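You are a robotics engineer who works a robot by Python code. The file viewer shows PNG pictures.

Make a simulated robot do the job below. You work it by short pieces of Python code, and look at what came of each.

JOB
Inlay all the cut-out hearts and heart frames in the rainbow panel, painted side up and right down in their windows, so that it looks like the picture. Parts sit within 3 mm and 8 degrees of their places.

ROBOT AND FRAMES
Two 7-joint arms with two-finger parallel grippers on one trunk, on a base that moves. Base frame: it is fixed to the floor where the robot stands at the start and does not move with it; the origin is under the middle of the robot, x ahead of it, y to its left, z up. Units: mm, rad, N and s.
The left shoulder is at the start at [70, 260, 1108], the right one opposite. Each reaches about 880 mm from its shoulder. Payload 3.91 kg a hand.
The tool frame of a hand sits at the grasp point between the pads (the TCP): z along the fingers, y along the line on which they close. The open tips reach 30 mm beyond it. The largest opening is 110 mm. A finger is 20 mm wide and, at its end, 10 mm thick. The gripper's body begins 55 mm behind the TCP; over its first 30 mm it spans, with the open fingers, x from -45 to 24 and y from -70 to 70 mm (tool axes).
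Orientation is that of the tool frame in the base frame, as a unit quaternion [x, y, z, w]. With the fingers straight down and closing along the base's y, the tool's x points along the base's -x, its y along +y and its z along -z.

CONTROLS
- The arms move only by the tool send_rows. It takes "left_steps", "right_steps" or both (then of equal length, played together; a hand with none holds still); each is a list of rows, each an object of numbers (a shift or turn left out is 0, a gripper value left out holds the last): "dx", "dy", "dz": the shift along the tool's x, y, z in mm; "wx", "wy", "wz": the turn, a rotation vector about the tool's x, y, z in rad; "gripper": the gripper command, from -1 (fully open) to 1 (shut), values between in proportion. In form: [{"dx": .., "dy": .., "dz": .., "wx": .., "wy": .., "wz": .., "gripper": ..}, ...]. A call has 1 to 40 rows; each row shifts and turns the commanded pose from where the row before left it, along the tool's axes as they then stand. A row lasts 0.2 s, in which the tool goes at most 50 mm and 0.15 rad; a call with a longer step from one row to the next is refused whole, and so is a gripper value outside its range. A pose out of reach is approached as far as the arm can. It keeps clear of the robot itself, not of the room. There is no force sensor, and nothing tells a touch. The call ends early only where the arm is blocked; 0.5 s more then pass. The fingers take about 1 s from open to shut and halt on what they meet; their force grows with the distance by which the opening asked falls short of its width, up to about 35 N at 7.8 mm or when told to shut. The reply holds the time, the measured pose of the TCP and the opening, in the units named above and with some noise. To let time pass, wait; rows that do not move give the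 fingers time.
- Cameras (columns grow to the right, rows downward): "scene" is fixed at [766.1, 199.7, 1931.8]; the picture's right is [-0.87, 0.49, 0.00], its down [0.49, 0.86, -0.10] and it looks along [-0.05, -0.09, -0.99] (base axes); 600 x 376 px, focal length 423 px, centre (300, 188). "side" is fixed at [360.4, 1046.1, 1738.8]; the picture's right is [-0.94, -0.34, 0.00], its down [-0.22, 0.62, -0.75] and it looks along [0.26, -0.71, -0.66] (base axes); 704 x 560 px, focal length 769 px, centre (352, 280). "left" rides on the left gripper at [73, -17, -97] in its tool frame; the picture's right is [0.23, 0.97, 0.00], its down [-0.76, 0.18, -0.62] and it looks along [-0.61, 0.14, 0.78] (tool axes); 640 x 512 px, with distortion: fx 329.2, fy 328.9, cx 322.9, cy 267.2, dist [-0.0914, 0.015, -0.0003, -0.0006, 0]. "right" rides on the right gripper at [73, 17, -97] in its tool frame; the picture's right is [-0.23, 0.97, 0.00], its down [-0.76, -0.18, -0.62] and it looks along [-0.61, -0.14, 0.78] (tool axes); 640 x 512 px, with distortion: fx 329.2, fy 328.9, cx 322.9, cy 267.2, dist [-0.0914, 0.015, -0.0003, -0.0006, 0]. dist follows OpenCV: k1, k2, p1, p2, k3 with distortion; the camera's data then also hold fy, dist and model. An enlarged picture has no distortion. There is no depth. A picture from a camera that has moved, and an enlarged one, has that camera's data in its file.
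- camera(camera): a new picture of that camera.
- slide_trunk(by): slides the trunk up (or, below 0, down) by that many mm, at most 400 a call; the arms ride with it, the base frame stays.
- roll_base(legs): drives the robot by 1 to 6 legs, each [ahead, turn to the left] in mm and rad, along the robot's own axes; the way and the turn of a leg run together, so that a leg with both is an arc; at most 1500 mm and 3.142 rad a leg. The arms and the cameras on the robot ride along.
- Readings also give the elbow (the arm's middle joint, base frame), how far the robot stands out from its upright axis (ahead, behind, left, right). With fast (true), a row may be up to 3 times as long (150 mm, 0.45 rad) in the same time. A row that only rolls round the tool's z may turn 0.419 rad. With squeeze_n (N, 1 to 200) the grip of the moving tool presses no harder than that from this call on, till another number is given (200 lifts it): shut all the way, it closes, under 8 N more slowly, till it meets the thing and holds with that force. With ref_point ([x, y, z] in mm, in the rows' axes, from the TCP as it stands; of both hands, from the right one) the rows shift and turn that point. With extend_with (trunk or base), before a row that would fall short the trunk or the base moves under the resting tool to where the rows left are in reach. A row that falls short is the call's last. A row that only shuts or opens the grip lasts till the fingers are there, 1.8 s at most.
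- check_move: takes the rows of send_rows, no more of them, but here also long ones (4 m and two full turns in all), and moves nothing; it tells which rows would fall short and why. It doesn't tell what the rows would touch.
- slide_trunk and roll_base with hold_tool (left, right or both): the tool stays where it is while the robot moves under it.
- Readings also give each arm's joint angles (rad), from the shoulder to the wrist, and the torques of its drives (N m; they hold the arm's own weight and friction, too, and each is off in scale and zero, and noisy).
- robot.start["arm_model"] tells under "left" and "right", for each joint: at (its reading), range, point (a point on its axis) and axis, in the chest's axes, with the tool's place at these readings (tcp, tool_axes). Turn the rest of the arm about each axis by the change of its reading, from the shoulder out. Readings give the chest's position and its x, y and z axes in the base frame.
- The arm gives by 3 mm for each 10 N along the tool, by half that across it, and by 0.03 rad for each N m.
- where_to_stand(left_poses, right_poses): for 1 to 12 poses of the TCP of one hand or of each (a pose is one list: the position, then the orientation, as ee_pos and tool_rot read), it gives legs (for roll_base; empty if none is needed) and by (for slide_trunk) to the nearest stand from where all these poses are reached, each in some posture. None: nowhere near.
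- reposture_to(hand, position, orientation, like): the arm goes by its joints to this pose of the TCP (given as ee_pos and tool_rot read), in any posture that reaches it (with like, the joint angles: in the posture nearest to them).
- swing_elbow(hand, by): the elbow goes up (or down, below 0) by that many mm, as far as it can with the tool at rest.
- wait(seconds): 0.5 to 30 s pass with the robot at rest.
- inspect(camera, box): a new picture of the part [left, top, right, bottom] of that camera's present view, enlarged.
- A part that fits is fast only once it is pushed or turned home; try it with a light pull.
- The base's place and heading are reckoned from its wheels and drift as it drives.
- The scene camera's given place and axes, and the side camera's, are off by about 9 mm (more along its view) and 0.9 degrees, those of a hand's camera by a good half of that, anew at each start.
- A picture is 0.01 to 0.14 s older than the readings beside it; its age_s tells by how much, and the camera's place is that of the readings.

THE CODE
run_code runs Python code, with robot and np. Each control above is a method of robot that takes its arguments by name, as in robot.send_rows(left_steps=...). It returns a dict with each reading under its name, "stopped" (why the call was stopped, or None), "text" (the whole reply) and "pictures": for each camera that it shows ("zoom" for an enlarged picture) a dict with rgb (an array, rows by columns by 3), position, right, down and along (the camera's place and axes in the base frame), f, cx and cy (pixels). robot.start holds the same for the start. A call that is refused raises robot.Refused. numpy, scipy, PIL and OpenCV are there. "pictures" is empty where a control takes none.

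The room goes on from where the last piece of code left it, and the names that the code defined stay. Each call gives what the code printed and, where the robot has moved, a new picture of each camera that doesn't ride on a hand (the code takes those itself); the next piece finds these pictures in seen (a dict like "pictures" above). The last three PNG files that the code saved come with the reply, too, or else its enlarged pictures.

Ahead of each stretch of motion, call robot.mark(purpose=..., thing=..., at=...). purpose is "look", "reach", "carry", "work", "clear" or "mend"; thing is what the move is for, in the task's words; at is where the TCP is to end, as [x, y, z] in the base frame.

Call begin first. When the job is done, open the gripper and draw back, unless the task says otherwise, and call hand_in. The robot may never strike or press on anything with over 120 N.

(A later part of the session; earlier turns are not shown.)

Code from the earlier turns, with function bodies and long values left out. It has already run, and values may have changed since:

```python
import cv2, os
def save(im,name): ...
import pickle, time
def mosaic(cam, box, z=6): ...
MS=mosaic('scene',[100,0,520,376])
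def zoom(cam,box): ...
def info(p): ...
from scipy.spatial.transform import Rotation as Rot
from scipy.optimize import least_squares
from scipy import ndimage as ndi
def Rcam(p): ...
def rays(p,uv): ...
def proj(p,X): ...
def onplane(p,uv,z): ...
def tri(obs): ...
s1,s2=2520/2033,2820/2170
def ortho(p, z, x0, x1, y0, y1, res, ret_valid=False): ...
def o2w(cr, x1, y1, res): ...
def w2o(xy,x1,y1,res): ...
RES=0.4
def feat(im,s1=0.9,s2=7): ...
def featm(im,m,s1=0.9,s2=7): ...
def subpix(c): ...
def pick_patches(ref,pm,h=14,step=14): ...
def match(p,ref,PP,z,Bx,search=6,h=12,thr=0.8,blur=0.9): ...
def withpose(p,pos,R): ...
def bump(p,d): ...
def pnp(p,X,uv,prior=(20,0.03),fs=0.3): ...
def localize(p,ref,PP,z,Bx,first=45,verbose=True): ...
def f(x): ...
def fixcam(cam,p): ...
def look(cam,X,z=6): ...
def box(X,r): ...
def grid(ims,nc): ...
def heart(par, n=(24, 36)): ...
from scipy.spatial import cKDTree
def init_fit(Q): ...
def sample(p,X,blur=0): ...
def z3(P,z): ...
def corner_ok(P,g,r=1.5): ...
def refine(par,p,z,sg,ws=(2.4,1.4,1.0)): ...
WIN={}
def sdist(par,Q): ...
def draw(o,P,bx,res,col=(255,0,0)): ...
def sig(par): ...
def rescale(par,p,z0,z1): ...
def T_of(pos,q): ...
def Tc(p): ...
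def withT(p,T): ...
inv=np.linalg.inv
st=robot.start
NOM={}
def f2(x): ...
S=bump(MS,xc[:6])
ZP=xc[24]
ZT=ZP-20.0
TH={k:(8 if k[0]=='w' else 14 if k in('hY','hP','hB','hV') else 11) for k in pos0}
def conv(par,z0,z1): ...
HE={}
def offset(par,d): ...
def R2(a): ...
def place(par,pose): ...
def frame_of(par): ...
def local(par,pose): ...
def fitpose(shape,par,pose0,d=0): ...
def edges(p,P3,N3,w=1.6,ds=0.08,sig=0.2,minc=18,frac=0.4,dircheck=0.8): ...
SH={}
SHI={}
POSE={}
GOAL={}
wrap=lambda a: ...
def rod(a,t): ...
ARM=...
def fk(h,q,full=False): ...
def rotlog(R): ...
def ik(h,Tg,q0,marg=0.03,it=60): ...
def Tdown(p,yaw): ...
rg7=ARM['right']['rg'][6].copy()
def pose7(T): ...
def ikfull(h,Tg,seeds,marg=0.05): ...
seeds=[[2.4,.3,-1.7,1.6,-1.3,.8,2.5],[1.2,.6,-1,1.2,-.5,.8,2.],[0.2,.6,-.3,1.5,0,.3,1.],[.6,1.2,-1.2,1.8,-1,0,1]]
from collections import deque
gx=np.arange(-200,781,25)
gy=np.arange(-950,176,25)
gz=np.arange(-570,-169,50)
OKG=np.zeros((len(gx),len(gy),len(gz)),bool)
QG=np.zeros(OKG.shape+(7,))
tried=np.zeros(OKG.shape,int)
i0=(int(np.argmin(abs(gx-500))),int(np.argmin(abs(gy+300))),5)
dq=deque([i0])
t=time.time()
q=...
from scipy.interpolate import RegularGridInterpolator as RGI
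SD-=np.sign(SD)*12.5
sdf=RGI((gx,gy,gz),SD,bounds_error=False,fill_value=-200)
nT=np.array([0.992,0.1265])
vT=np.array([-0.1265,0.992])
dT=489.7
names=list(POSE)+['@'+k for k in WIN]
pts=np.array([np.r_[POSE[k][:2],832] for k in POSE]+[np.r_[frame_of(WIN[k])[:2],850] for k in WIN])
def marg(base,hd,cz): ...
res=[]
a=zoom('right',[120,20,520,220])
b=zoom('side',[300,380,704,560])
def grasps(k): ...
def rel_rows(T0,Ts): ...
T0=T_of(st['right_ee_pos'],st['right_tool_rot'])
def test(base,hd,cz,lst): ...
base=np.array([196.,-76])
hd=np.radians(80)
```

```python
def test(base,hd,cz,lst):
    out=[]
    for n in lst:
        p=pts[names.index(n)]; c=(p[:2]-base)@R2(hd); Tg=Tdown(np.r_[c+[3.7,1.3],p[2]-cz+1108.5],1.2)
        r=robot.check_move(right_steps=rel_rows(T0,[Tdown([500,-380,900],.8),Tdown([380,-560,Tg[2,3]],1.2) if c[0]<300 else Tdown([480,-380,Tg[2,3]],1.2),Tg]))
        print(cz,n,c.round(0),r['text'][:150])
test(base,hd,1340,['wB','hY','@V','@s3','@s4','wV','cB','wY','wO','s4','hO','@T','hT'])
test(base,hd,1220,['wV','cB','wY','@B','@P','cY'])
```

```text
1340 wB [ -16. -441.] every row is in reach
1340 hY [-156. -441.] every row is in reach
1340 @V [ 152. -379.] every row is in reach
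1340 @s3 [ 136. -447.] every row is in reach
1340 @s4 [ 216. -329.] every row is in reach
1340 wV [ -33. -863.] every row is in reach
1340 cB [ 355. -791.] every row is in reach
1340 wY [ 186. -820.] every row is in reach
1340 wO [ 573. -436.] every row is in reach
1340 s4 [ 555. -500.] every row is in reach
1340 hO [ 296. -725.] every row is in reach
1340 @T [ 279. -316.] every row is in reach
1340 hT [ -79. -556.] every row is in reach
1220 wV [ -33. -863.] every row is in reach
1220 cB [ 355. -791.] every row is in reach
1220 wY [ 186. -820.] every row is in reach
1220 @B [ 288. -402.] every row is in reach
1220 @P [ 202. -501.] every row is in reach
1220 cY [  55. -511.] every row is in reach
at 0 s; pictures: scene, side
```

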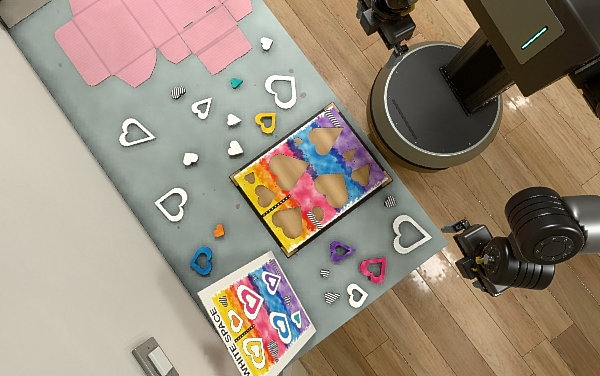

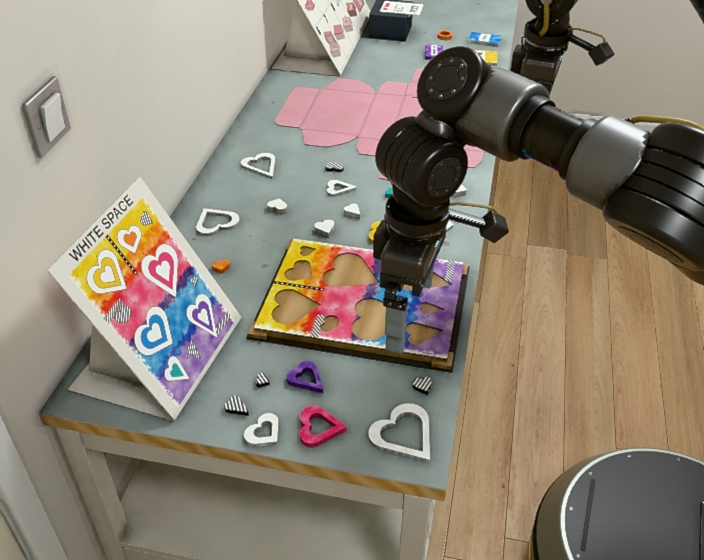

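```python
for cz in (1250,1280,1310): test(base,hd,cz,['wB','hY','@V','@s4'])
for cz in (1370,1400): test(base,hd,cz,['wV','cB','wY'])
for cz in (1250,1280,1310,1340):
    o=[]
    for n in ['wB','hY','@V','@s4','wV','cB','wY']:
        p=pts[names.index(n)]; c=(p[:2]-base)@R2(hd); i=(np.argmin(abs(gx-c[0])),np.argmin(abs(gy-c[1])),np.argmin(abs(gz-(p[2]-cz))))
        idx=np.argwhere(OKG); i=tuple(idx[np.argmin(((idx-i)**2).sum(1))]); q0=QG[i].copy(); q0[6]-=1.8
        q,e=ik('right',Tdown(np.r_[c,p[2]-cz],1.8),q0,0.02,100); print(cz,n,q.round(2),round(e*300,1),fk('right',q,True)[1][3].round(0))
# base outline from the scene view
for uv in [(1290,520),(1600,198),(1949,510),(1620,838)]: print(onplane(S,np.array(uv)*s1,150)[0],end=' ')
```

```text
1250 wB [ -16. -441.] every row is in reach
1250 hY [-156. -441.] right hand would fall short: row 3 (row 3: joint 2, 3 at its end (1 is at the shoulder); short by 82.0 mm and 0.0 rad; another posture of the arm reac
1250 @V [ 152. -379.] right hand would fall short: row 3 (row 3: joint 3, 4 at its end (1 is at the shoulder); short by 48.0 mm and 0.0 rad; the last pose is in reach with 
1250 @s4 [ 216. -329.] right hand would fall short: row 3 (row 3: joint 3, 4 at its end (1 is at the shoulder); short by 33.0 mm and 0.0 rad; the last pose is in reach with 
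1280 wB [ -16. -441.] every row is in reach
1280 hY [-156. -441.] every row is in reach
1280 @V [ 152. -379.] right hand would fall short: row 3 (row 3: joint 4 at its end (1 is at the shoulder); short by 9.0 mm and 0.0 rad; the last pose is in reach with the 
1280 @s4 [ 216. -329.] every row is in reach
1310 wB [ -16. -441.] every row is in reach
1310 hY [-156. -441.] every row is in reach
1310 @V [ 152. -379.] every row is in reach
1310 @s4 [ 216. -329.] every row is in reach
1370 wV [ -33. -863.] right hand would fall short: row 3 (row 3: the arm is stretched; short by 19.0 mm and 0.0 rad; the last pose is in reach with the trunk moved by -150.
1370 cB [ 355. -791.] right hand would fall short: row 3 (row 3: the arm is stretched; short by 6.0 mm and 0.0 rad; the last pose is in reach with the trunk moved by -150.0
1370 wY [ 186. -820.] every row is in reach
1400 wV [ -33. -863.] right hand would fall short: row 3 (row 3: the arm is stretched; short by 46.0 mm and 0.0 rad; the last pose is in reach with the trunk moved by -50.0
1400 cB [ 355. -791.] right hand would fall short: row 3 (row 3: the arm is stretched; short by 32.0 mm and 0.0 rad; the last pose is in reach with the trunk moved by -50.0
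1400 wY [ 186. -820.] every row is in reach
1250 wB [ 0.33  1.59 -2.48  2.44  0.78 -0.69 -0.8 ] 0.0 [  51. -639.  -21.]
1250 hY [-0.39  1.26 -2.36  2.19  1.44 -0.45 -1.  ] 0.0 [  -3. -614. -118.]
1250 @V [ 1.43  1.33 -2.55  2.49 -0.7  -0.79  0.55] 31.8 [ 174. -623.  -40.]
1250 @s4 [ 1.53  0.87 -2.55  2.49 -0.82 -0.73  1.1 ] 22.9 [ 327. -537.  -36.]
1250 wV [-0.6   1.43 -1.68  0.56  0.92  0.61  0.44] 0.1 [  19. -631.  -67.]
1250 cB [ 1.35  1.2  -2.2   0.7  -0.89  0.54 -0.51] 0.0 [ 221. -605.  -53.]
1250 wY [ 1.29  1.59 -2.14  1.01 -0.8   0.42 -0.64] 0.0 [  84. -639.  -22.]
1280 wB [ 0.35  1.5  -2.48  2.36  0.77 -0.7  -0.72] 0.0 [  63. -636.  -52.]
1280 hY [-0.25  1.19 -2.49  2.11  1.43 -0.51 -0.9 ] 0.0 [   7. -605. -147.]
1280 @V [ 1.33  1.24 -2.55  2.49 -0.62 -0.9   0.57] 7.5 [ 198. -613.  -58.]
1280 @s4 [ 1.44  0.83 -2.53  2.49 -0.82 -0.84  1.14] 0.3 [ 333. -527.  -60.]
1280 wV [-0.61  1.23 -1.55  0.2   0.92  0.8   0.52] 0.0 [ -18. -607. -128.]
1280 cB [ 1.21  1.15 -2.17  0.61 -0.8   0.6  -0.47] 0.1 [ 231. -595.  -79.]
1280 wY [ 1.27  1.52 -2.34  0.98 -0.58  0.49 -0.49] 0.0 [ 104. -637.  -33.]
1310 wB [ 0.36  1.42 -2.47  2.27  0.74 -0.72 -0.63] 0.0 [  74. -631.  -80.]
1310 hY [-0.2   1.15 -2.47  2.02  1.35 -0.56 -0.8 ] 0.0 [  12. -598. -163.]
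1310 @V [ 1.15  1.23 -2.41  2.43 -0.57 -0.92  0.51] 0.0 [ 193. -610.  -81.]
1310 @s4 [ 1.19  0.94 -2.23  2.41 -0.97 -0.84  1.04] 0.3 [ 289. -551. -107.]
1310 wV [-0.53  1.19 -1.44  0.22  0.67  0.88  0.27] 0.2 [ -11. -601. -147.]
1310 cB [ 1.08  1.07 -2.18  0.49 -0.69  0.7  -0.39] 0.0 [ 241. -581. -111.]
1310 wY [ 1.08  1.44 -2.35  0.93 -0.36  0.55 -0.33] 0.0 [ 123. -632.  -53.]
1340 wB [ 0.36  1.34 -2.47  2.18  0.71 -0.72 -0.54] 0.0 [  85. -624. -107.]
1340 hY [-0.16  1.11 -2.47  1.93  1.27 -0.6  -0.69] 0.0 [  17. -591. -179.]
1340 @V [ 1.04  1.2  -2.38  2.34 -0.44 -0.91  0.4 ] 0.0 [ 195. -605.  -99.]
1340 @s4 [ 1.1   0.95 -2.2   2.31 -0.86 -0.85  0.9 ] 0.0 [ 278. -552. -125.]
1340 wV [-0.42  1.14 -1.26  0.19  0.25  0.97 -0.15] 0.2 [   3. -591. -173.]
1340 cB [ 0.99  1.01 -2.34  0.41 -0.41  0.81 -0.13] 0.1 [ 242. -568. -140.]
1340 wY [ 0.94  1.34 -2.43  0.83 -0.11  0.6  -0.12] 0.0 [ 140. -625.  -81.]
[ 261.916 -136.025  150.   ] [-135.176 -259.97   150.   ] [-258.812  142.296  150.   ] [151.176 254.117 150.   ]
at 0 s; pictures: scene, side
```

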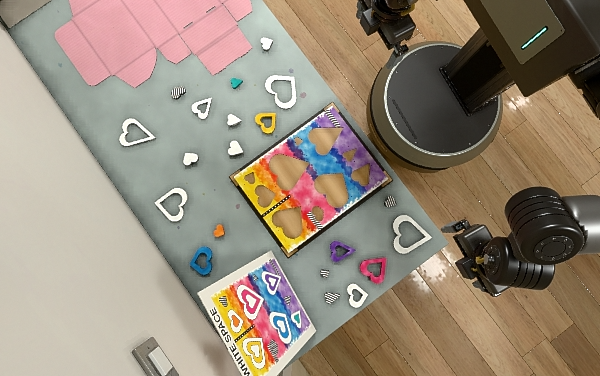

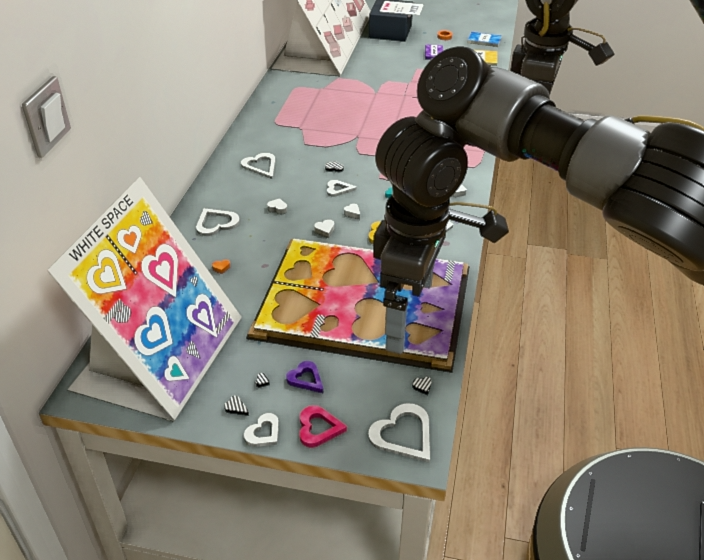

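```python
a=fixcam('side',zoom('side',[0,50,140,180])); b=fixcam('scene',zoom('scene',[100,310,205,376])); c=fixcam('side',zoom('side',[470,0,640,135])); d=fixcam('scene',zoom('scene',[420,170,600,300]))
SW=(a,b)
# hand outline of the left arm in the side view, drawn on the vertical plane through the tool axis
def vortho(p,c,u,w,z0,z1,res):
    s_=np.arange(-w,w,res); z=np.arange(z1,z0,-res); X=np.zeros((len(z),len(s_),3)); X[...,:2]=c+s_[None,:,None]*u; X[...,2]=z[:,None]
    o=sample(p,X,0.8)[0].clip(0,255).astype(np.uint8)
    for v in range(-120,121,20): cv2.line(o,(int((v+w)/res),0),(int((v+w)/res),o.shape[0]),(255,255,0) if v==0 else (0,200,255),1)
    return o
sd_=fixcam('side',zoom('side',[300,90,560,370]))
o=vortho(sd_,np.array([516.,390.6]),np.array([-1.,0]),140,1080,1440,0.65)
save(grid([a['rgb'],b['rgb'],o,d['rgb']],2),'a.png')
```

```text
at 0 s; pictures: a.png
```

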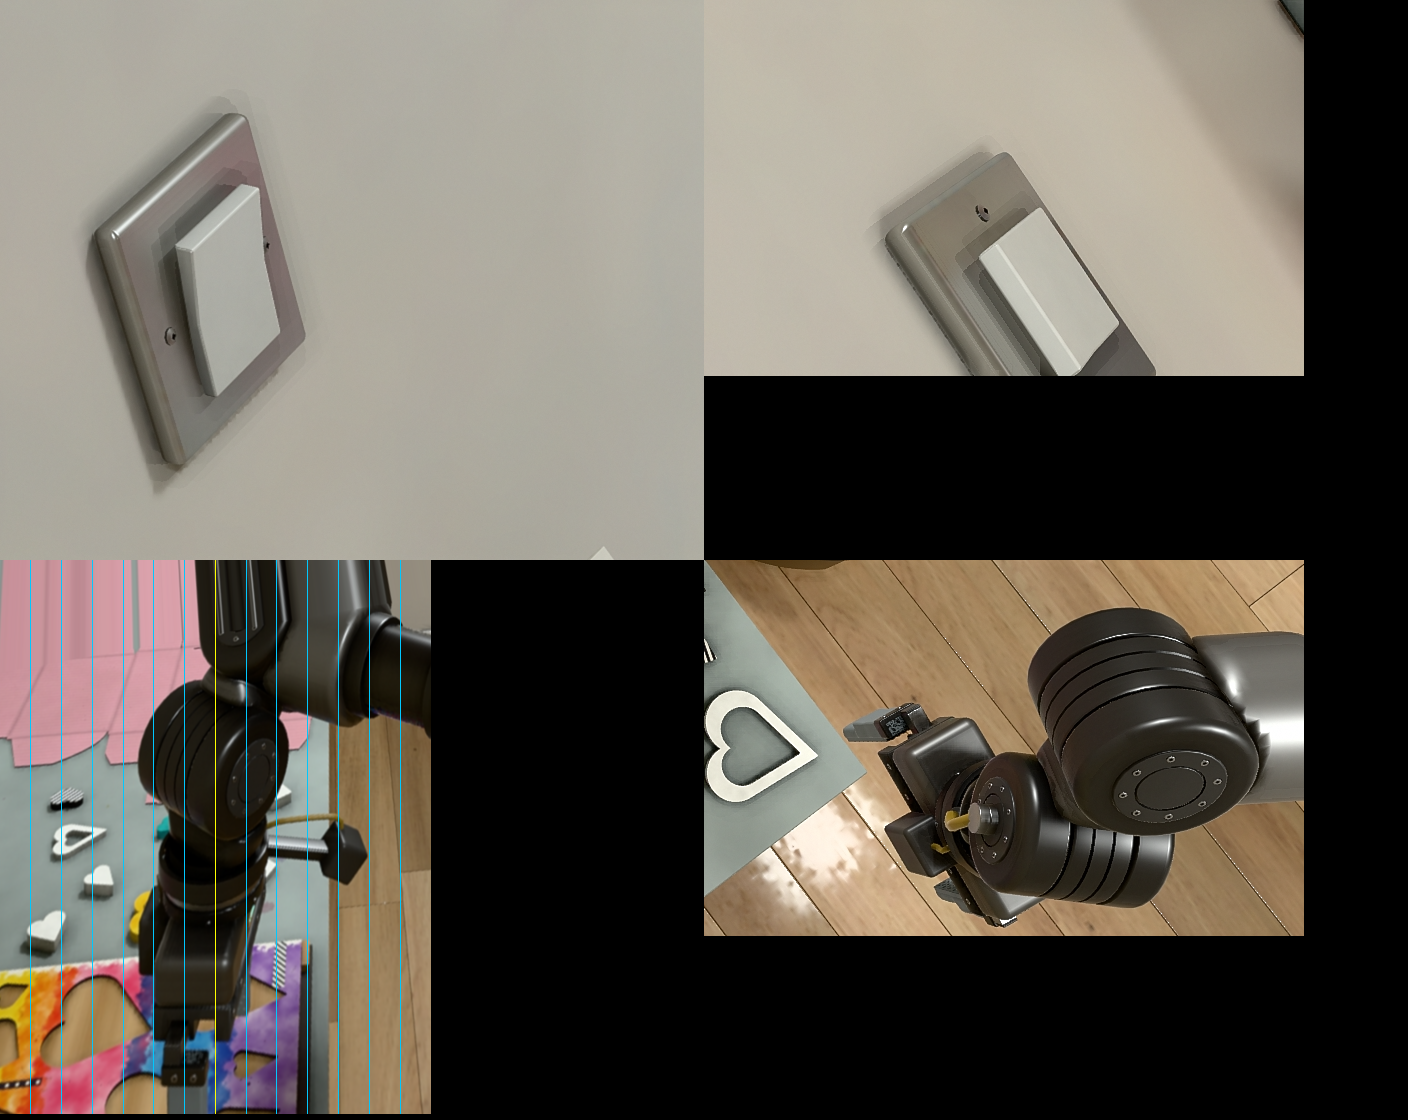

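```python
X,e=tri([(SW[0],np.array([268,244])),(SW[1],np.array([280,213]))]); print('screw',X,e,'depth',X[:2]@nT-dT)
X,e=tri([(SW[0],np.array([238,115])),(SW[1],np.array([185,236]))]); print('plate',X,e,'depth',X[:2]@nT-dT)
print('table back',[float(np.array(p)@nT-dT) for p in ((1164.3,-225.8),(1095,214.3))])
def tool_at(k,g,pose,flip):
    c=R2(pose[2])@g['c']+pose[:2]; n=R2(pose[2])@g['n']*(-1 if flip else 1)
    return c,np.arctan2(n[1],n[0])-np.pi/2   # tool y = n
def finger_pts(c,yaw,op):
    xs=np.linspace(-10.5,10.5,8); P=[]
    for s_ in (1,-1):
        for y in (0,3.5,7,10.5): P+=[(x,s_*(op/2+y)) for x in xs]
    return np.array(P)@R2(yaw).T+c
def polyd(par,Q):
    P=heart(par,(60,80))[0]; d=cKDTree(P).query(Q)[0]; ins=np.array([cv2.pointPolygonTest(P.astype(np.float32),(float(a),float(b)),False)>0 for a,b in Q]); return np.where(ins,-d,d).min()
def q7at(c,z,yaw,base,hd,cz):
    cc=(c-base)@R2(hd); i=(np.argmin(abs(gx-cc[0])),np.argmin(abs(gy-cc[1])),np.argmin(abs(gz-(z-cz)))); idx=np.argwhere(OKG); i=tuple(idx[np.argmin(((idx-i)**2).sum(1))])
    return QG[i][6]-(yaw-hd)
for k in SH:
    for g in grasps(k):
        if g['name']=='lobes' and k[0]!='s': continue
        c0,y0=tool_at(k,g,POSE[k],0); c1,y1=tool_at(k,g,GOAL[k],0)
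        d0=min((polyd(place(SH[j],POSE[j]),finger_pts(c0,y0,g['w']+10)),j) for j in SH if j!=k)
        d1=min((polyd(WIN[j],finger_pts(c1,y1,g['w']+5)),j) for j in WIN if j!=k[1:] and j!=k)
        s_=''
        for fl in (0,1):
            ya=(y0+fl*np.pi-.9)%(2*np.pi)+.9; yb=ya+wrap(y1-y0)
            s_+=' | yaw %4.0f->%4.0f q7 %4.1f %4.1f'%(np.degrees(ya),np.degrees(yb),q7at(c0,832,ya,base,hd,1325),q7at(c1,850,yb,base,hd,1325))
        print('%s %s w%5.1f pick %3.0f %s place %3.0f %s'%(k,g['name'],g['w'],*d0,*d1),s_)
```

```text
screw [1094.316  242.588 1191.569] [array([-1.1, -0.3]), array([ 0.7, -1.1])] depth 626.5490454585242
plate [1102.394  232.362 1232.703] [array([-3.2, -0.9]), array([ 2.3, -3.4])] depth 633.2682470537491
table back [636.7219, 623.64895]
wB side1 w 91.5 pick  12 cY place  28 s2  | yaw  146-> 155 q7 -0.0  1.1 | yaw  326-> 335 q7 -3.2 -2.0
wB side2 w 81.6 pick  45 hT place   7 T  | yaw   66->  75 q7  1.4  2.5 | yaw  246-> 255 q7 -1.8 -0.6
wV side1 w 74.6 pick  98 s2 place  26 P  | yaw  110-> 152 q7  1.4  1.0 | yaw  290-> 332 q7 -1.7 -2.1
wV side2 w 72.5 pick 119 s2 place  18 s3  | yaw  347-> 390 q7 -2.9 -3.1 | yaw  167-> 210 q7  0.2  0.0
wY side1 w 80.3 pick  51 hB place  32 O  | yaw  284-> 161 q7 -2.1  0.6 | yaw  104-> -19 q7  1.0  3.8
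wY side2 w 78.3 pick  78 cB place  15 s2  | yaw  188->  66 q7 -0.5  2.2 | yaw  368-> 246 q7 -3.6 -0.9
wP side1 w 91.0 pick  17 cP place   6 O  | yaw  107-> 134 q7  2.2  1.0 | yaw  287-> 314 q7 -0.9 -2.1
wP side2 w 93.6 pick  15 s1 place  25 B  | yaw  362-> 389 q7 -2.2 -3.4 | yaw  182-> 209 q7  1.0 -0.3
wT side1 w 50.0 pick  29 s2 place  14 s4  | yaw  170-> 178 q7 -0.5  1.1 | yaw  350-> 358 q7 -3.7 -2.1
wT side2 w 47.8 pick  27 s2 place   5 B  | yaw  409-> 417 q7 -4.8 -3.1 | yaw  229-> 237 q7 -1.7  0.0
wO side1 w 49.9 pick  18 cP place   7 P  | yaw  111-> 117 q7  1.6  1.2 | yaw  291-> 297 q7 -1.5 -2.0
wO side2 w 54.9 pick  17 s4 place  -4 s1  | yaw  388-> 394 q7 -3.2 -3.7 | yaw  208-> 214 q7 -0.1 -0.5
cY side1 w 56.2 pick  18 wB place  38 O  | yaw  153-> 161 q7  0.2  0.6 | yaw  333-> 341 q7 -2.9 -2.5
cY side2 w 54.8 pick  20 hV place  24 s2  | yaw   57->  66 q7  1.9  2.2 | yaw  237-> 246 q7 -1.3 -0.9
cB side1 w 64.1 pick  20 hO place  28 s2  | yaw  292-> 155 q7 -2.3  1.1 | yaw  112-> -25 q7  0.8  4.3
cB side2 w 57.1 pick  79 hO place  17 T  | yaw  212->  75 q7 -0.8  2.5 | yaw  392-> 255 q7 -3.9 -0.6
cV side1 w 52.2 pick  12 s3 place  36 P  | yaw  125-> 152 q7  1.5  1.0 | yaw  305-> 332 q7 -1.7 -2.1
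cV side2 w 50.7 pick  30 cP place  22 s3  | yaw  363-> 390 q7 -2.7 -3.1 | yaw  183-> 210 q7  0.4  0.0
cP side1 w 63.7 pick  22 wO place  21 O  | yaw  158-> 133 q7  1.0  1.0 | yaw  338-> 313 q7 -2.2 -2.1
cP side2 w 65.6 pick  24 cV place  35 B  | yaw   53->  29 q7  2.8  2.8 | yaw  233-> 209 q7 -0.3 -0.3
hT side1 w 26.8 pick  48 wT place  23 s4  | yaw  136-> 178 q7  0.3  1.1 | yaw  316-> 358 q7 -2.8 -2.1
hT side2 w 25.7 pick  57 wB place  20 B  | yaw  375-> 417 q7 -3.8 -3.1 | yaw  195-> 237 q7 -0.7  0.0
hO side1 w 26.8 pick  21 cB place  16 P  | yaw   75-> 117 q7  1.6  1.2 | yaw  255-> 297 q7 -1.6 -2.0
hO side2 w 29.6 pick  34 cB place  11 s1  | yaw  352-> 394 q7 -3.3 -3.7 | yaw  172-> 214 q7 -0.1 -0.5
hY side1 w 32.1 pick  57 wB place  43 O  | yaw  134-> 162 q7  0.1  0.6 | yaw  314-> 342 q7 -3.1 -2.5
hY side2 w 31.4 pick  73 wB place  33 s2  | yaw  399-> 426 q7 -4.6 -4.1 | yaw  219-> 246 q7 -1.4 -0.9
hV side1 w 29.7 pick  28 hP place  38 s4  | yaw  118-> 152 q7  0.4  1.0 | yaw  298-> 332 q7 -2.7 -2.1
hV side2 w 29.0 pick  28 hP place  30 s3  | yaw  356-> 390 q7 -3.7 -3.1 | yaw  176-> 210 q7 -0.6  0.0
hP side1 w 36.4 pick  53 hV place  37 O  | yaw   91-> 134 q7  1.1  1.0 | yaw  271-> 314 q7 -2.0 -2.1
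hP side2 w 37.4 pick  28 hV place  46 B  | yaw  346-> 389 q7 -3.3 -3.4 | yaw  166-> 209 q7 -0.2 -0.3
hB side1 w 36.6 pick  65 hP place  34 s2  | yaw  229-> 155 q7 -1.5  1.1 | yaw  409-> 335 q7 -4.7 -2.0
hB side2 w 32.6 pick  47 wY place  27 T  | yaw  149->  75 q7 -0.2  2.5 | yaw  329-> 255 q7 -3.4 -0.6
s1 side1 w 28.5 pick  35 wP place  -3 O  | yaw   93-> 176 q7  2.6 -0.0 | yaw  273-> 356 q7 -0.5 -3.1
s1 side2 w 27.2 pick  16 wP place  15 O  | yaw  350-> 434 q7 -1.9 -4.6 | yaw  170-> 254 q7  1.3 -1.4
s1 lobes w 31.0 pick  24 wP place  -4 O  | yaw  307-> 391 q7 -1.1 -3.8 | yaw  127-> 211 q7  2.0 -0.6
s2 lobes w 42.1 pick  42 wT place  21 B  | yaw   97->  -6 q7  0.5  3.8 | yaw  277-> 174 q7 -2.7  0.6
s3 side1 w 20.2 pick  12 cV place   5 V  | yaw  141-> 117 q7  1.0  1.3 | yaw  321-> 297 q7 -2.1 -1.8
s3 side2 w 21.2 pick  27 cV place  12 V  | yaw  398-> 374 q7 -3.5 -3.3 | yaw  218-> 194 q7 -0.3 -0.1
s3 lobes w 23.0 pick  20 s4 place  19 P  | yaw  364-> 340 q7 -2.9 -2.7 | yaw  184-> 160 q7  0.2  0.5
s4 side1 w 27.5 pick  23 s3 place  13 T  | yaw  144-> 170 q7  0.9  1.3 | yaw  324-> 350 q7 -2.2 -1.9
s4 side2 w 28.5 pick  21 s3 place  15 T  | yaw  371-> 397 q7 -3.1 -2.7 | yaw  191-> 217 q7  0.1  0.4
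s4 lobes w 29.2 pick  21 s3 place  12 T  | yaw  353-> 379 q7 -2.7 -2.4 | yaw  173-> 199 q7  0.4  0.7
at 0 s; pictures: none, as the robot has not moved
```

```python
def brief(r,h='right'):
    print('t',r['time'],'stopped',r['stopped'],'pos',r[h+'_ee_pos'],'rot',r[h+'_tool_rot'],'op',r[h+'_opening'],'q',r[h+'_joint angles'],'chest',r['chest position'],'base',r['robot x, y, heading'])
robot.mark(purpose='reach',thing='large white heart frame',at=[525,341,870])
r=robot.slide_trunk(by=216); brief(r)
r=robot.roll_base(legs=[[215,-0.740],[0,2.136]]); print(r['text']); LAST=r
```

```text
t 3.2 stopped None pos [452.6, -66.5, 1366.9] rot [0.0, 1.0, 0.0, 0.0] op 110.3 q [2.419, 0.14, -1.78, 1.621, -1.461, 0.833, 3.007] chest [1.2, 0.5, 1322.8] base [3.7, 1.3, 0.002]
time: 10.7
left_ee_pos: [-116.2, 494.5, 1340.0]
left_tool_rot: [-0.652, 0.758, 0.001, 0.0]
left_opening: 110.1
left_joint angles: [2.546, 0.572, -2.421, 1.506, -1.459, 0.778, 2.194]
left_joint torques: [16.35, -6.93, 6.06, -6.53, 0.0, 0.06, -0.06]
left_elbow: [-208.7, 259.8, 1583.3]
right_ee_pos: [326.3, 362.1, 1366.6]
right_tool_rot: [-0.652, 0.758, 0.0, 0.0]
right_opening: 110.3
right_joint angles: [2.419, 0.14, -1.778, 1.621, -1.464, 0.833, 3.007]
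right_joint torques: [21.02, 4.9, 5.56, -4.39, 0.27, 0.25, 0.01]
right_elbow: [518.3, 203.1, 1602.0]
trunk travel left (down, up): [-833.0, 107.0]
robot x, y, heading: [195.4, -75.1, 1.42]
stands out: [570.0, 284.0, 531.0, 346.0]
chest position: [193.0, -75.0, 1322.1]
chest axes: [[0.1479, 0.989, -0.0005], [-0.989, 0.1479, 0.0004], [0.0005, 0.0004, 1.0]]
at 11 s; pictures: scene, side
```

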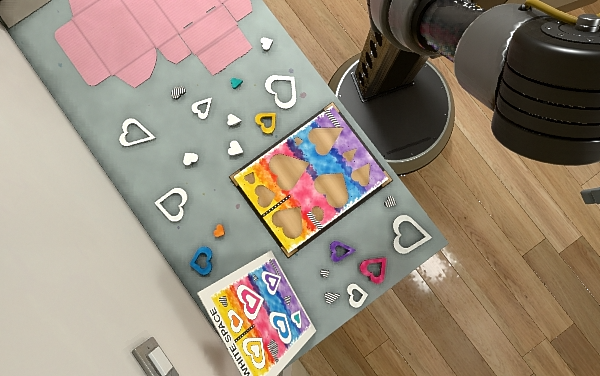

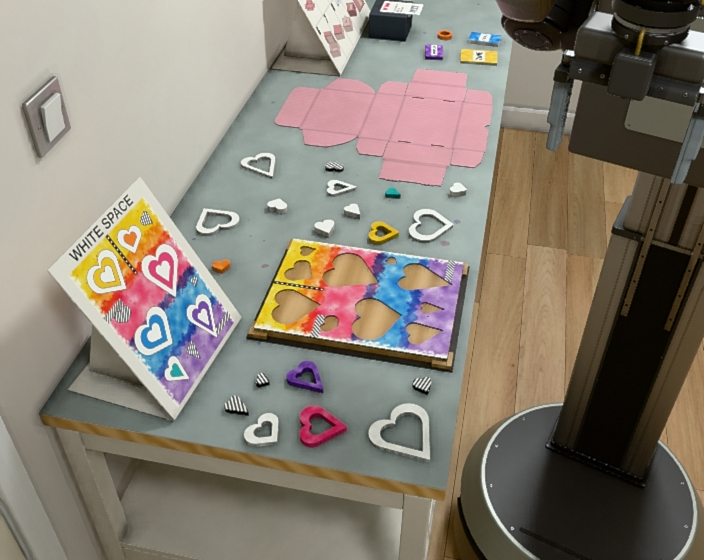

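```python
H='right'
NOMR=np.eye(4); NOMR[:3,3]=[73,17,-97]; NOMR[:3,:3]=NOM['right'][:3,:3]
def Tpose(pose,z):
    T=np.eye(4); T[:2,:2]=R2(pose[2]); T[:3,3]=[pose[0],pose[1],z]; return T
def dT6(d):
    T=np.eye(4); T[:3,:3]=Rot.from_rotvec(d[3:6]).as_matrix(); T[:3,3]=d[:3]; return T
def wbump(T,d):   # shift and turn about own origin, world axes
    o=T.copy(); o[:3,:3]=Rot.from_rotvec(d[3:6]).as_matrix()@T[:3,:3]; o[:3,3]=T[:3,3]+d[:3]; return o
def wdiff(A,B_): return np.r_[A[:3,3]-B_[:3,3],rotlog(A[:3,:3]@B_[:3,:3].T)]
def fmt(d): return 'xyz[%.2f %.2f %.2f] deg[%.2f %.2f %.2f]'%(*d[:3],*np.degrees(d[3:6]))
def ap(T,X): return np.atleast_2d(X)@T[:3,:3].T+T[:3,3]
def contour(k,step=0.7):
    Ps=[];Ns=[]
    for par,sg in ((SH[k],1),)+(((SHI[k],-1),) if k in SHI else ()):
        g=heart(par)[2]; L=np.linalg.norm(g['p1']-g['tip']); P,N,g=heart(par,(max(25,int(L/step)),max(40,int(par[2]*3.6/step))))
        half=np.arccos(-g['n1']@g['n2'])/2
        kk=(np.linalg.norm(P-g['tip'],axis=1)>1.3/np.tan(half)+.8)&(np.linalg.norm(P-g['notch'],axis=1)>1.6); Ps.append(P[kk]); Ns.append(N[kk]*sg)
    return np.vstack(Ps),np.vstack(Ns)
CON={k:contour(k) for k in SH}
def boxpts(x0,x1,y0,y1,z0,z1): return np.array([(x,y,z) for x in (x0,x1) for y in (y0,y1) for z in (z0,z1)],float)
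def hand_hulls(Tt,op):
    hs=[]
    for s_ in (1,-1):
        hs.append(boxpts(-11,11,s_*(op/2-.6),s_*(op/2+11),8,30.6)); hs.append(boxpts(-12,12,s_*(op/2-.6),s_*(op/2+19),-45,8)); hs.append(boxpts(-15,15,s_*(op/2-2),s_*(op/2+24),-56,-38))
    hs.append(boxpts(-45,25,-70,70,-85,-54))
    return [ap(Tt,h) for h in hs]
def part_hull(k,T):
    P=heart(SH[k],(6,14))[0]; P=np.vstack([P,SH[k][6:8]]); return ap(T,np.vstack([z3(P,0),z3(P,-TH[k])]))
def occmask(p,hulls,grow=2):
    m=np.zeros(p['rgb'].shape[:2],np.uint8)
    for h in hulls:
        q=(h-p['position'])@Rcam(p)
        if q[:,2].max()<5: continue
        q[:,2]=np.maximum(q[:,2],5); uv=np.c_[p['cx']+p['f']*q[:,0]/q[:,2],p['cy']+p['f']*q[:,1]/q[:,2]]
        cv2.fillConvexPoly(m,cv2.convexHull(np.clip(uv,-3e4,3e4).astype(np.int32)),1)
    return cv2.dilate(m,np.ones((2*grow+1,)*2,np.uint8)) if grow else m
def free(m,uv):
    u=np.floor(uv).astype(int); ok=(u[:,0]>=0)&(u[:,1]>=0)&(u[:,0]<m.shape[1])&(u[:,1]<m.shape[0]); o=np.zeros(len(u),bool); o[ok]=m[u[ok,1],u[ok,0]]==0; return o
def relcam(p,T): return withT(p,inv(T)@Tc(p))
def find_edges(p,k,T,w,mask=None,minc=16):
    q=relcam(p,T); P,N=CON[k]; px=np.linalg.norm(q['position'])/q['f']
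    o,s_=edges(q,z3(P,0),z3(N,0),w,ds=min(.08,px/2.5),sig=max(.1,.6*px),minc=minc); kk=np.isfinite(o)
    uv=proj(q,z3(P+N*np.nan_to_num(o)[:,None],0))
    if mask is not None: kk&=free(mask,uv)&free(mask,proj(q,z3(P-N*.6,0)))
    return np.where(kk)[0],uv[kk]
def nrm(p,uv): return np.c_[(uv[:,0]-p['cx'])/p['f'],(uv[:,1]-p['cy'])/p['f'],np.ones(len(uv))]
def hit(Trel,d):
    r=d@Trel[:3,:3].T; return Trel[:2,3]-r[:,:2]*(Trel[2,3]/r[:,2:3])
def eres(Tcam,T,k,idx,d): 
    P,N=CON[k]; return ((hit(inv(T)@Tcam,d)-P[idx])*N[idx]).sum(1)
def coarse(p,k,T,R=8,angs=(0,),mask=None):
    q=relcam(p,T); P,N=CON[k]; r_=np.abs(P).max()+R+4; res=.4; o,val=ortho(q,0,-r_,r_,-r_,r_,res,True)
    if mask is not None: val&=ortho(dict(q,rgb=mask*255),0,-r_,r_,-r_,r_,res)<30
    a=cv2.GaussianBlur(o.astype(np.float32),(0,0),1.2).sum(2) if k[0] in 'ws' or TH[k]==14 else cv2.GaussianBlur(np.ptp(o.astype(np.float32),axis=2),(0,0),1.2)
    val=cv2.erode(val.astype(np.uint8),np.ones((7,7),np.uint8))
    gX=-cv2.Sobel(a,cv2.CV_32F,0,1)*val; gY=-cv2.Sobel(a,cv2.CV_32F,1,0)*val; m=np.hypot(gX,gY); sc=1/(m+np.percentile(m,90)); gX*=sc; gY*=sc
    n=int(R/res); best=(-1e9,)
    for an in angs:
        Pr=P@R2(an).T; Nr=N@R2(an).T; cr=np.round(w2o(Pr,r_,r_,res)).astype(int); S_=np.zeros((2*n+1,)*2)
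        for (c,r),nn in zip(cr,Nr):
            v=-(gX[r-n:r+n+1,c-n:c+n+1]*nn[0]+gY[r-n:r+n+1,c-n:c+n+1]*nn[1]); S_+=np.abs(v)**2 if k[0]=='s' else v
        i,j=np.unravel_index(np.argmax(S_),S_.shape)
        if S_[i,j]>best[0]: best=(S_[i,j],-(i-n)*res,-(j-n)*res,an)
    return T@Tpose(best[1:],0),best[0]/len(P)
def distort(uvn):
    k1,k2,p1,p2,_=[-0.0914,0.015,-0.0003,-0.0006,0]; x,y=uvn.T; r2=x*x+y*y; f=1+k1*r2+k2*r2*r2
    return np.c_[322.9+329.2*(x*f+2*p1*x*y+p2*(r2+2*x*x)),267.2+328.9*(y*f+p1*(r2+2*y*y)+2*p2*x*y)]
def handzoom(Tcam,X,pad=6):
    q=ap(inv(Tcam),X); uv=distort(q[:,:2]/q[:,2:3]); lo=np.clip(uv.min(0)-pad,0,[640,512]); hi=np.clip(uv.max(0)+pad,0,[640,512])
    return withT(zoom(H,np.round(np.r_[lo,hi])),Tcam)
# new reference texture of the panel in the map frame
B=(485,895,-75,262); S_full=fixcam('scene',MS)
ref=ortho(S_full,ZP,*B,RES)
pm=np.zeros(ref.shape[:2],np.uint8); cs=onplane(S,np.array([(647,857),(914,1224),(1396,868),(1126,511)])*s1,ZP)[:,:2]; PCORN=cs
cv2.fillPoly(pm,[np.round(w2o(cs,B[1],B[3],RES)).astype(np.int32)],1); pm=cv2.erode(pm,np.ones((7,7),np.uint8))
wm=np.zeros_like(pm)
for k in WIN: cv2.fillPoly(wm,[np.round(w2o(heart(offset(WIN[k],1.5),(30,40))[0],B[1],B[3],RES)).astype(np.int32)],1)
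pm[wm>0]=0; PP=pick_patches(ref,pm,10,14); XP=z3(o2w(PP,B[1],B[3],RES),ZP); print(len(PP))
p=robot.camera(camera='right')['pictures']['right']; save(p['rgb'],'a.png')
Tt=T_of(LAST['right_ee_pos'],LAST['right_tool_rot']); print(inv(Tt)@Tc(p))
for b in ([150,190,330,375],[300,190,480,375]):
    pz=fixcam('side',zoom('side',[b[0]+90,b[1]+40,b[2]+10,b[3]])); localize(pz,ref,PP,ZP,B,first=6)
```

```text
1270
[[ -0.225  -0.762  -0.607  71.386]
 [  0.974  -0.177  -0.14   16.614]
 [ -0.001  -0.623   0.782 -96.5  ]
 [  0.      0.      0.      1.   ]]
652 med 0.047 dpos [-0.028 -0.06   0.067] drot deg [ 0.006 -0.005 -0.001]
618 med 0.046 dpos [-0.279 -0.101  0.595] drot deg [ 0.024 -0.011  0.002]
at 11 s; pictures: a.png
```

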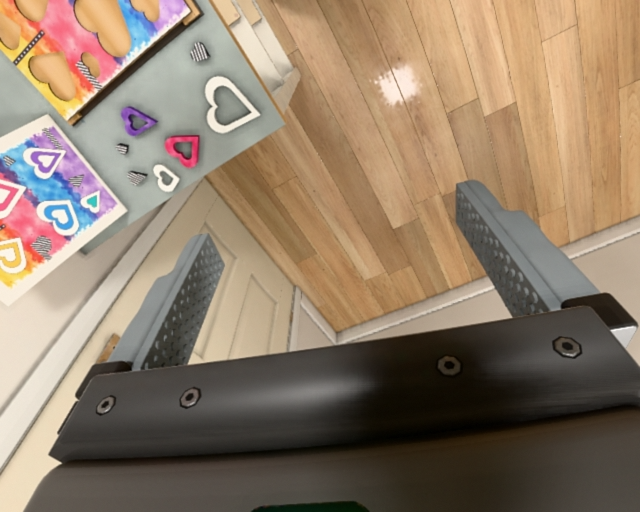

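```python
CUR={k:Tpose(POSE[k],ZT+TH[k]) for k in SH}      # top-face frames of all parts, where they now are
PLACED=[]
def pmatch(p,mask,search,h=10,thr=0.85):
    uv0=proj(p,XP); ok=((XP-p['position'])@Rcam(p))[:,2]>20
    for d in ((0,0),(4,4),(-4,4),(4,-4),(-4,-4)): ok&=free(mask,proj(p,XP+np.r_[d,0]))
    ii=np.where(ok)[0]
    if len(ii)==0: return ii,np.zeros((0,2))
    idx,uv=match(p,ref,PP[ii],ZP,B,search,h,thr); return ii[idx],uv
def solve_cam(pics,Tcam,hulls,things=(),panel=True,prior=None,sp=(3,3,3,.01,.01,.01),sched=((12,2.0),(4,1.2),(2,.8)),verbose=True):
    # hulls: function of the camera pose giving occluders
    prior=Tcam if prior is None else prior; sp=np.array(sp)
    for it,(search,w) in enumerate(sched):
        A=[];E=[]
        for p in pics:
            p=withT(p,Tcam); hs=hulls(Tcam); m=occmask(p,hs)
            if panel:
                idx,uv=pmatch(p,m|occmask(p,[part_hull(j,CUR[j]) for j in PLACED],0),search)
                if len(idx): A.append((XP[idx,:2],nrm(p,uv)))
            for k in things:
                idx,uv=find_edges(p,k,CUR[k],w,m)
                if len(idx)>10: E.append((k,idx,nrm(p,uv)))
        Tp=Tpose([0,0,0],ZP); iTp=inv(Tp)
        def f(x,parts=False):
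            T=wbump(Tcam,x); r=[(hit(iTp@T,d)-X).ravel()/.07 for X,d in A]; e=[(eres(T,CUR[k],k,i,d)-x[6])/.12 for k,i,d in E]
            if parts: return r,e
            return np.concatenate(r+e+[wdiff(T,prior)/sp,[x[6]/.05]])
        s=least_squares(f,np.zeros(7),loss='cauchy' if it else 'soft_l1',f_scale=1.5,x_scale=[1,1,1,.005,.005,.005,.1]); r,e=f(s.x,True); Tcam=wbump(Tcam,s.x)
    if verbose: print('  cam: patches',[len(a)//2 for a in r],'med %.3f'%(np.median(np.abs(np.concatenate(r)))*.07 if r else 0),'edges',[(k,len(i),round(float(np.median(np.abs(a))*.12),3)) for (k,i,d),a in zip(E,e)],'off %.2f'%s.x[6])
    return Tcam
M=np.eye(4)
Tt=T_of(LAST['right_ee_pos'],LAST['right_tool_rot']); Tcam=Tt@HE[H]
pa=withT(zoom(H,[0,0,200,130]),Tcam); pb=withT(zoom(H,[105,30,285,200]),Tcam)
T1,sc=coarse(pb,'wP',CUR['wP'],30,np.radians([-3,-1.5,0,1.5,3])); print(fmt(wdiff(T1,CUR['wP'])),sc)
Tcam=CUR['wP']@inv(T1)@Tcam
Tcam=solve_cam([pa,pb],Tcam,lambda T:[],['wP','cP','cV','wO'],sp=(10,10,10,.03,.03,.03),sched=((25,3),(10,2),(4,1.4),(3,1.2)))
Tv=Tcam@inv(HE[H]); print(Tv[:3,3],fmt(wdiff(Tv,Tt)))
```

```text
xyz[-5.27 3.63 0.00] deg[0.00 0.00 0.00] 0.870206191957475
  cam: patches [557, 112] med 0.031 edges [('cP', 352, 0.062), ('cV', 462, 0.042), ('wP', 850, 0.035), ('cP', 542, 0.057), ('cV', 461, 0.045), ('wO', 393, 0.044)] off 0.06
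[ 332.14   360.277 1366.697] xyz[5.84 -1.82 0.10] deg[0.01 0.04 -0.63]
at 11 s; pictures: 213_zoom.png, 214_zoom.png
```

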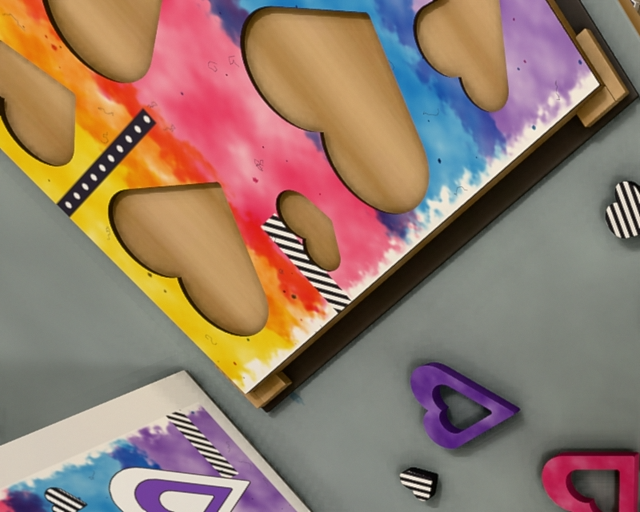

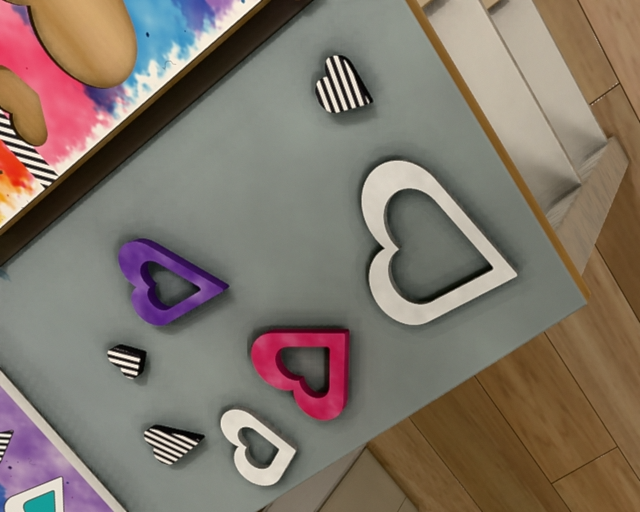

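```python
def yaw_of(T): return np.arctan2(-T[1,0],-T[0,0])
def planar(Ta,Tb):
    a=wrap(yaw_of(Ta)-yaw_of(Tb)); M_=Tpose([0,0,a],0); M_[:3,3]=Ta[:3,3]-M_[:3,:3]@Tb[:3,3]; return M_
M=planar(Tv,Tt); CMD=Tdown(Tv[:3,3],yaw_of(Tv)); CYAW=yaw_of(CMD); LOG=[]
from math import comb
def bez(C,u):
    n=len(C)-1; return sum(comb(n,i)*(u**i*(1-u)**(n-i))[:,None]*C[i] for i in range(n+1))
def path(T0,T1,dyaw,h0=50,h1=50,via=None,v=42,w=0.138,ramp=(2.5,3.5),yw=(0,1)):
    A,B_=T0[:3,3],T1[:3,3]; Z=np.array([0,0,1.]); u=np.linspace(0,1,600)
    C=[A,A+Z*h0*.55,A+Z*h0*1.05]+([np.array(x,float) for x in via] if via is not None else [])+[B_+Z*h1*1.05,B_+Z*h1*.55,B_]
    if h0==0: C=C[2:]
    P=bez(np.array(C),u); uu=np.clip((u-yw[0])/(yw[1]-yw[0]),0,1); uu=np.clip((uu-.04*(h0>0))/(.94-.04*(h0>0)),0,1); s=uu*uu*(3-2*uu)
    ds=(np.linalg.norm(np.diff(P,axis=0),axis=1)/v)**4+(np.abs(np.diff(s))*abs(dyaw)/w)**4; L=np.r_[0,np.cumsum(ds**.25)]
    n=int(np.ceil(L[-1]+sum(ramp)/2)); n=max(n,int(sum(ramp))); t=np.linspace(0,n,n*20+1)
    vel=np.minimum(1,np.minimum(t/ramp[0],(n-t)/ramp[1])); vel=np.sin(vel*np.pi/2)**2*.5+vel*.5; c=np.r_[0,np.cumsum((vel[1:]+vel[:-1])/2)]; c*=L[-1]/c[-1]
    ui=np.interp(c[20::20],L,u); res=rotlog(T1[:3,:3]@(Rot.from_euler('z',dyaw).as_matrix()@T0[:3,:3]).T); Ts=[]
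    for x in ui:
        si=np.interp(x,u,s); T=np.eye(4); T[:3,3]=[np.interp(x,u,P[:,i]) for i in range(3)]
        T[:3,:3]=Rot.from_rotvec(res*si).as_matrix()@Rot.from_euler('z',dyaw*si).as_matrix()@T0[:3,:3]; Ts.append(T)
    Ts[-1]=T1.copy(); return Ts
gcmd=lambda op: float(np.clip(1-op/55,-1,1))
def go(Ts,grips={},check=True,**kw):
    global CMD,LAST,CYAW
    rows=rel_rows(CMD,Ts)
    for i,g in grips.items(): rows[i]['gripper']=g
    if check:
        tx=robot.check_move(right_steps=rows)['text']
        if 'every row is in reach' not in tx: raise RuntimeError(tx)
    r=robot.send_rows(right_steps=rows,**kw); LAST=r
    for T in Ts: CYAW+=wrap(yaw_of(T)-CYAW)
    CMD=Ts[-1].copy()
    print('  moved %d rows t=%.1f op=%.1f chestz=%.0f q=%s read-cmd %s'%(len(rows),r['time'],r['right_opening'],r['chest position'][2],np.round(r['right_joint angles'],1),fmt(wdiff(Tread(),CMD))))
    if r['stopped']: raise RuntimeError('stopped: '+r['text'])
    return r
def Tread(): return M@T_of(LAST['right_ee_pos'],LAST['right_tool_rot'])
def mark(purpose,thing,T): robot.mark(purpose=purpose,thing=thing,at=[float(round(v,1)) for v in (inv(M)@T)[:3,3]])
PLAN=dict(wP=('side2',182),wO=('side1',111),wB=('side1',146),wV=('side1',110),wY=('side1',284),wT=('side1',170),cP=('side1',158),cY=('side1',153),cV=('side2',183),cB=('side2',32),
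 hT=('side1',136),hO=('side1',75),hY=('side1',134),hV=('side1',118),hP=('side2',166),hB=('side1',229),s1=('side2',170),s2=('lobes',277),s3=('side2',218),s4=('side1',144))
col=dict(P='pink',O='orange',B='blue',V='purple',Y='yellow',T='teal')
def thing(k):
    if k[0]=='s': return 'striped heart'
    if k[0]=='w': return 'white heart frame of the %s heart'%col[k[1]]
    if k[0]=='c': return '%s heart frame'%col[k[1]]
    return '%s heart'%col[k[1]] if k[1] in 'OT' else 'white heart for the %s frame'%col[k[1]]
DEPTH=lambda k: 4.2 if k[0]=='w' else 5.2 if k[0]=='s' else 4.5
def grasp_T(k):
    g=[g for g in grasps(k) if g['name']==PLAN[k][0]][0]; T=CUR[k]; pose=[T[0,3],T[1,3],np.arctan2(T[1,0],T[0,0])]
    c,y=tool_at(k,g,np.array(pose),0); y0=np.radians(PLAN[k][1]); y=y0+(y-y0+np.pi/2)%np.pi-np.pi/2
    return Tdown(np.r_[c,T[2,3]+30-DEPTH(k)],y),y,g['w']
def up(T,dz): o=T.copy(); o[2,3]+=dz; return o
k='wP'; Tg,yg,wg=grasp_T(k); Ts=path(CMD,up(Tg,14),yg-CYAW,0,90)
print(np.array([np.r_[T[:3,3],np.degrees(yaw_of(T))] for T in Ts]).round(0).T)
mark('reach',thing(k),Tg); r=go(Ts)
p=robot.camera(camera='right')['pictures']['right']; save(p['rgb'],'a.png')
```

```text
[[ 335.  345.  361.  377.  393.  409.  424.  439.  453.  465.  476.  485.  494.  500.  506.  511.  515.  519.  521.  523.  523.  523.]
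 [ 360.  359.  356.  354.  352.  350.  348.  345.  344.  342.  340.  339.  338.  337.  336.  335.  335.  334.  334.  334.  334.  334.]
 [1361. 1338. 1303. 1266. 1230. 1193. 1157. 1122. 1088. 1057. 1029. 1004.  982.  961.  943.  926.  911.  896.  881.  865.  850.  846.]
 [  81.   81.   82.   83.   85.   88.   92.   97.  103.  109.  116.  123.  130.  138.  145.  153.  160.  168.  175. -179. -178. -178.]]
Traceback (most recent call last):
  File "code31", line 54, in <module>
    mark('reach',thing(k),Tg); r=go(Ts)
                                 ~~^^^^
  File "code31", line 29, in go
    if 'every row is in reach' not in tx: raise RuntimeError(tx)
                                          ^^^^^^^^^^^^^^^^^^^^^^
RuntimeError: right hand would fall short: row 2, 3, 4, 5 (row 2: joint 5, 7 at its end (1 is at the shoulder); short by 26.0 mm and 0.0 rad; another posture of the arm reaches the last pose; with extend_with the robot looks for a place from which the rows are in reach)
at 11 s; pictures: scene, side
```

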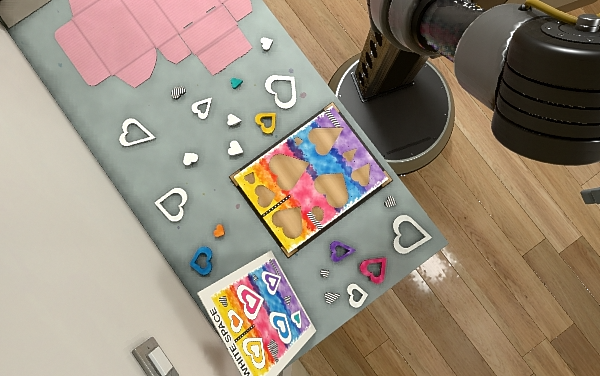

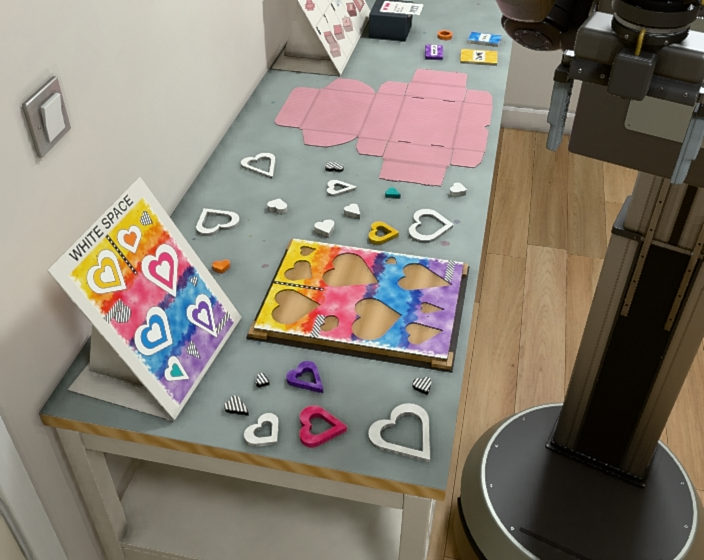

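```python
Ts0=path(CMD,up(Tg,14),yg-CYAW,0,90); n=len(Ts0); s_=np.interp(np.arange(1,n+1),[0,1,2,n-5,n-3],[0,.025,.09,.97,1])
Ts=[Tdown(T[:3,3],CYAW+(yg-CYAW)*a) for T,a in zip(Ts0,s_)]
mark('reach',thing(k),Tg); r=go(Ts)
p=robot.camera(camera='right')['pictures']['right']; save(p['rgb'],'a.png')
```

```text
moved 22 rows t=15.5 op=110.3 chestz=1325 q=[ 1.4  0.6 -2.2  1.7 -0.9 -0.2  1. ] read-cmd xyz[0.14 -0.72 -0.29] deg[0.00 -0.23 -0.01]
at 16 s; pictures: scene, side, a.png
```

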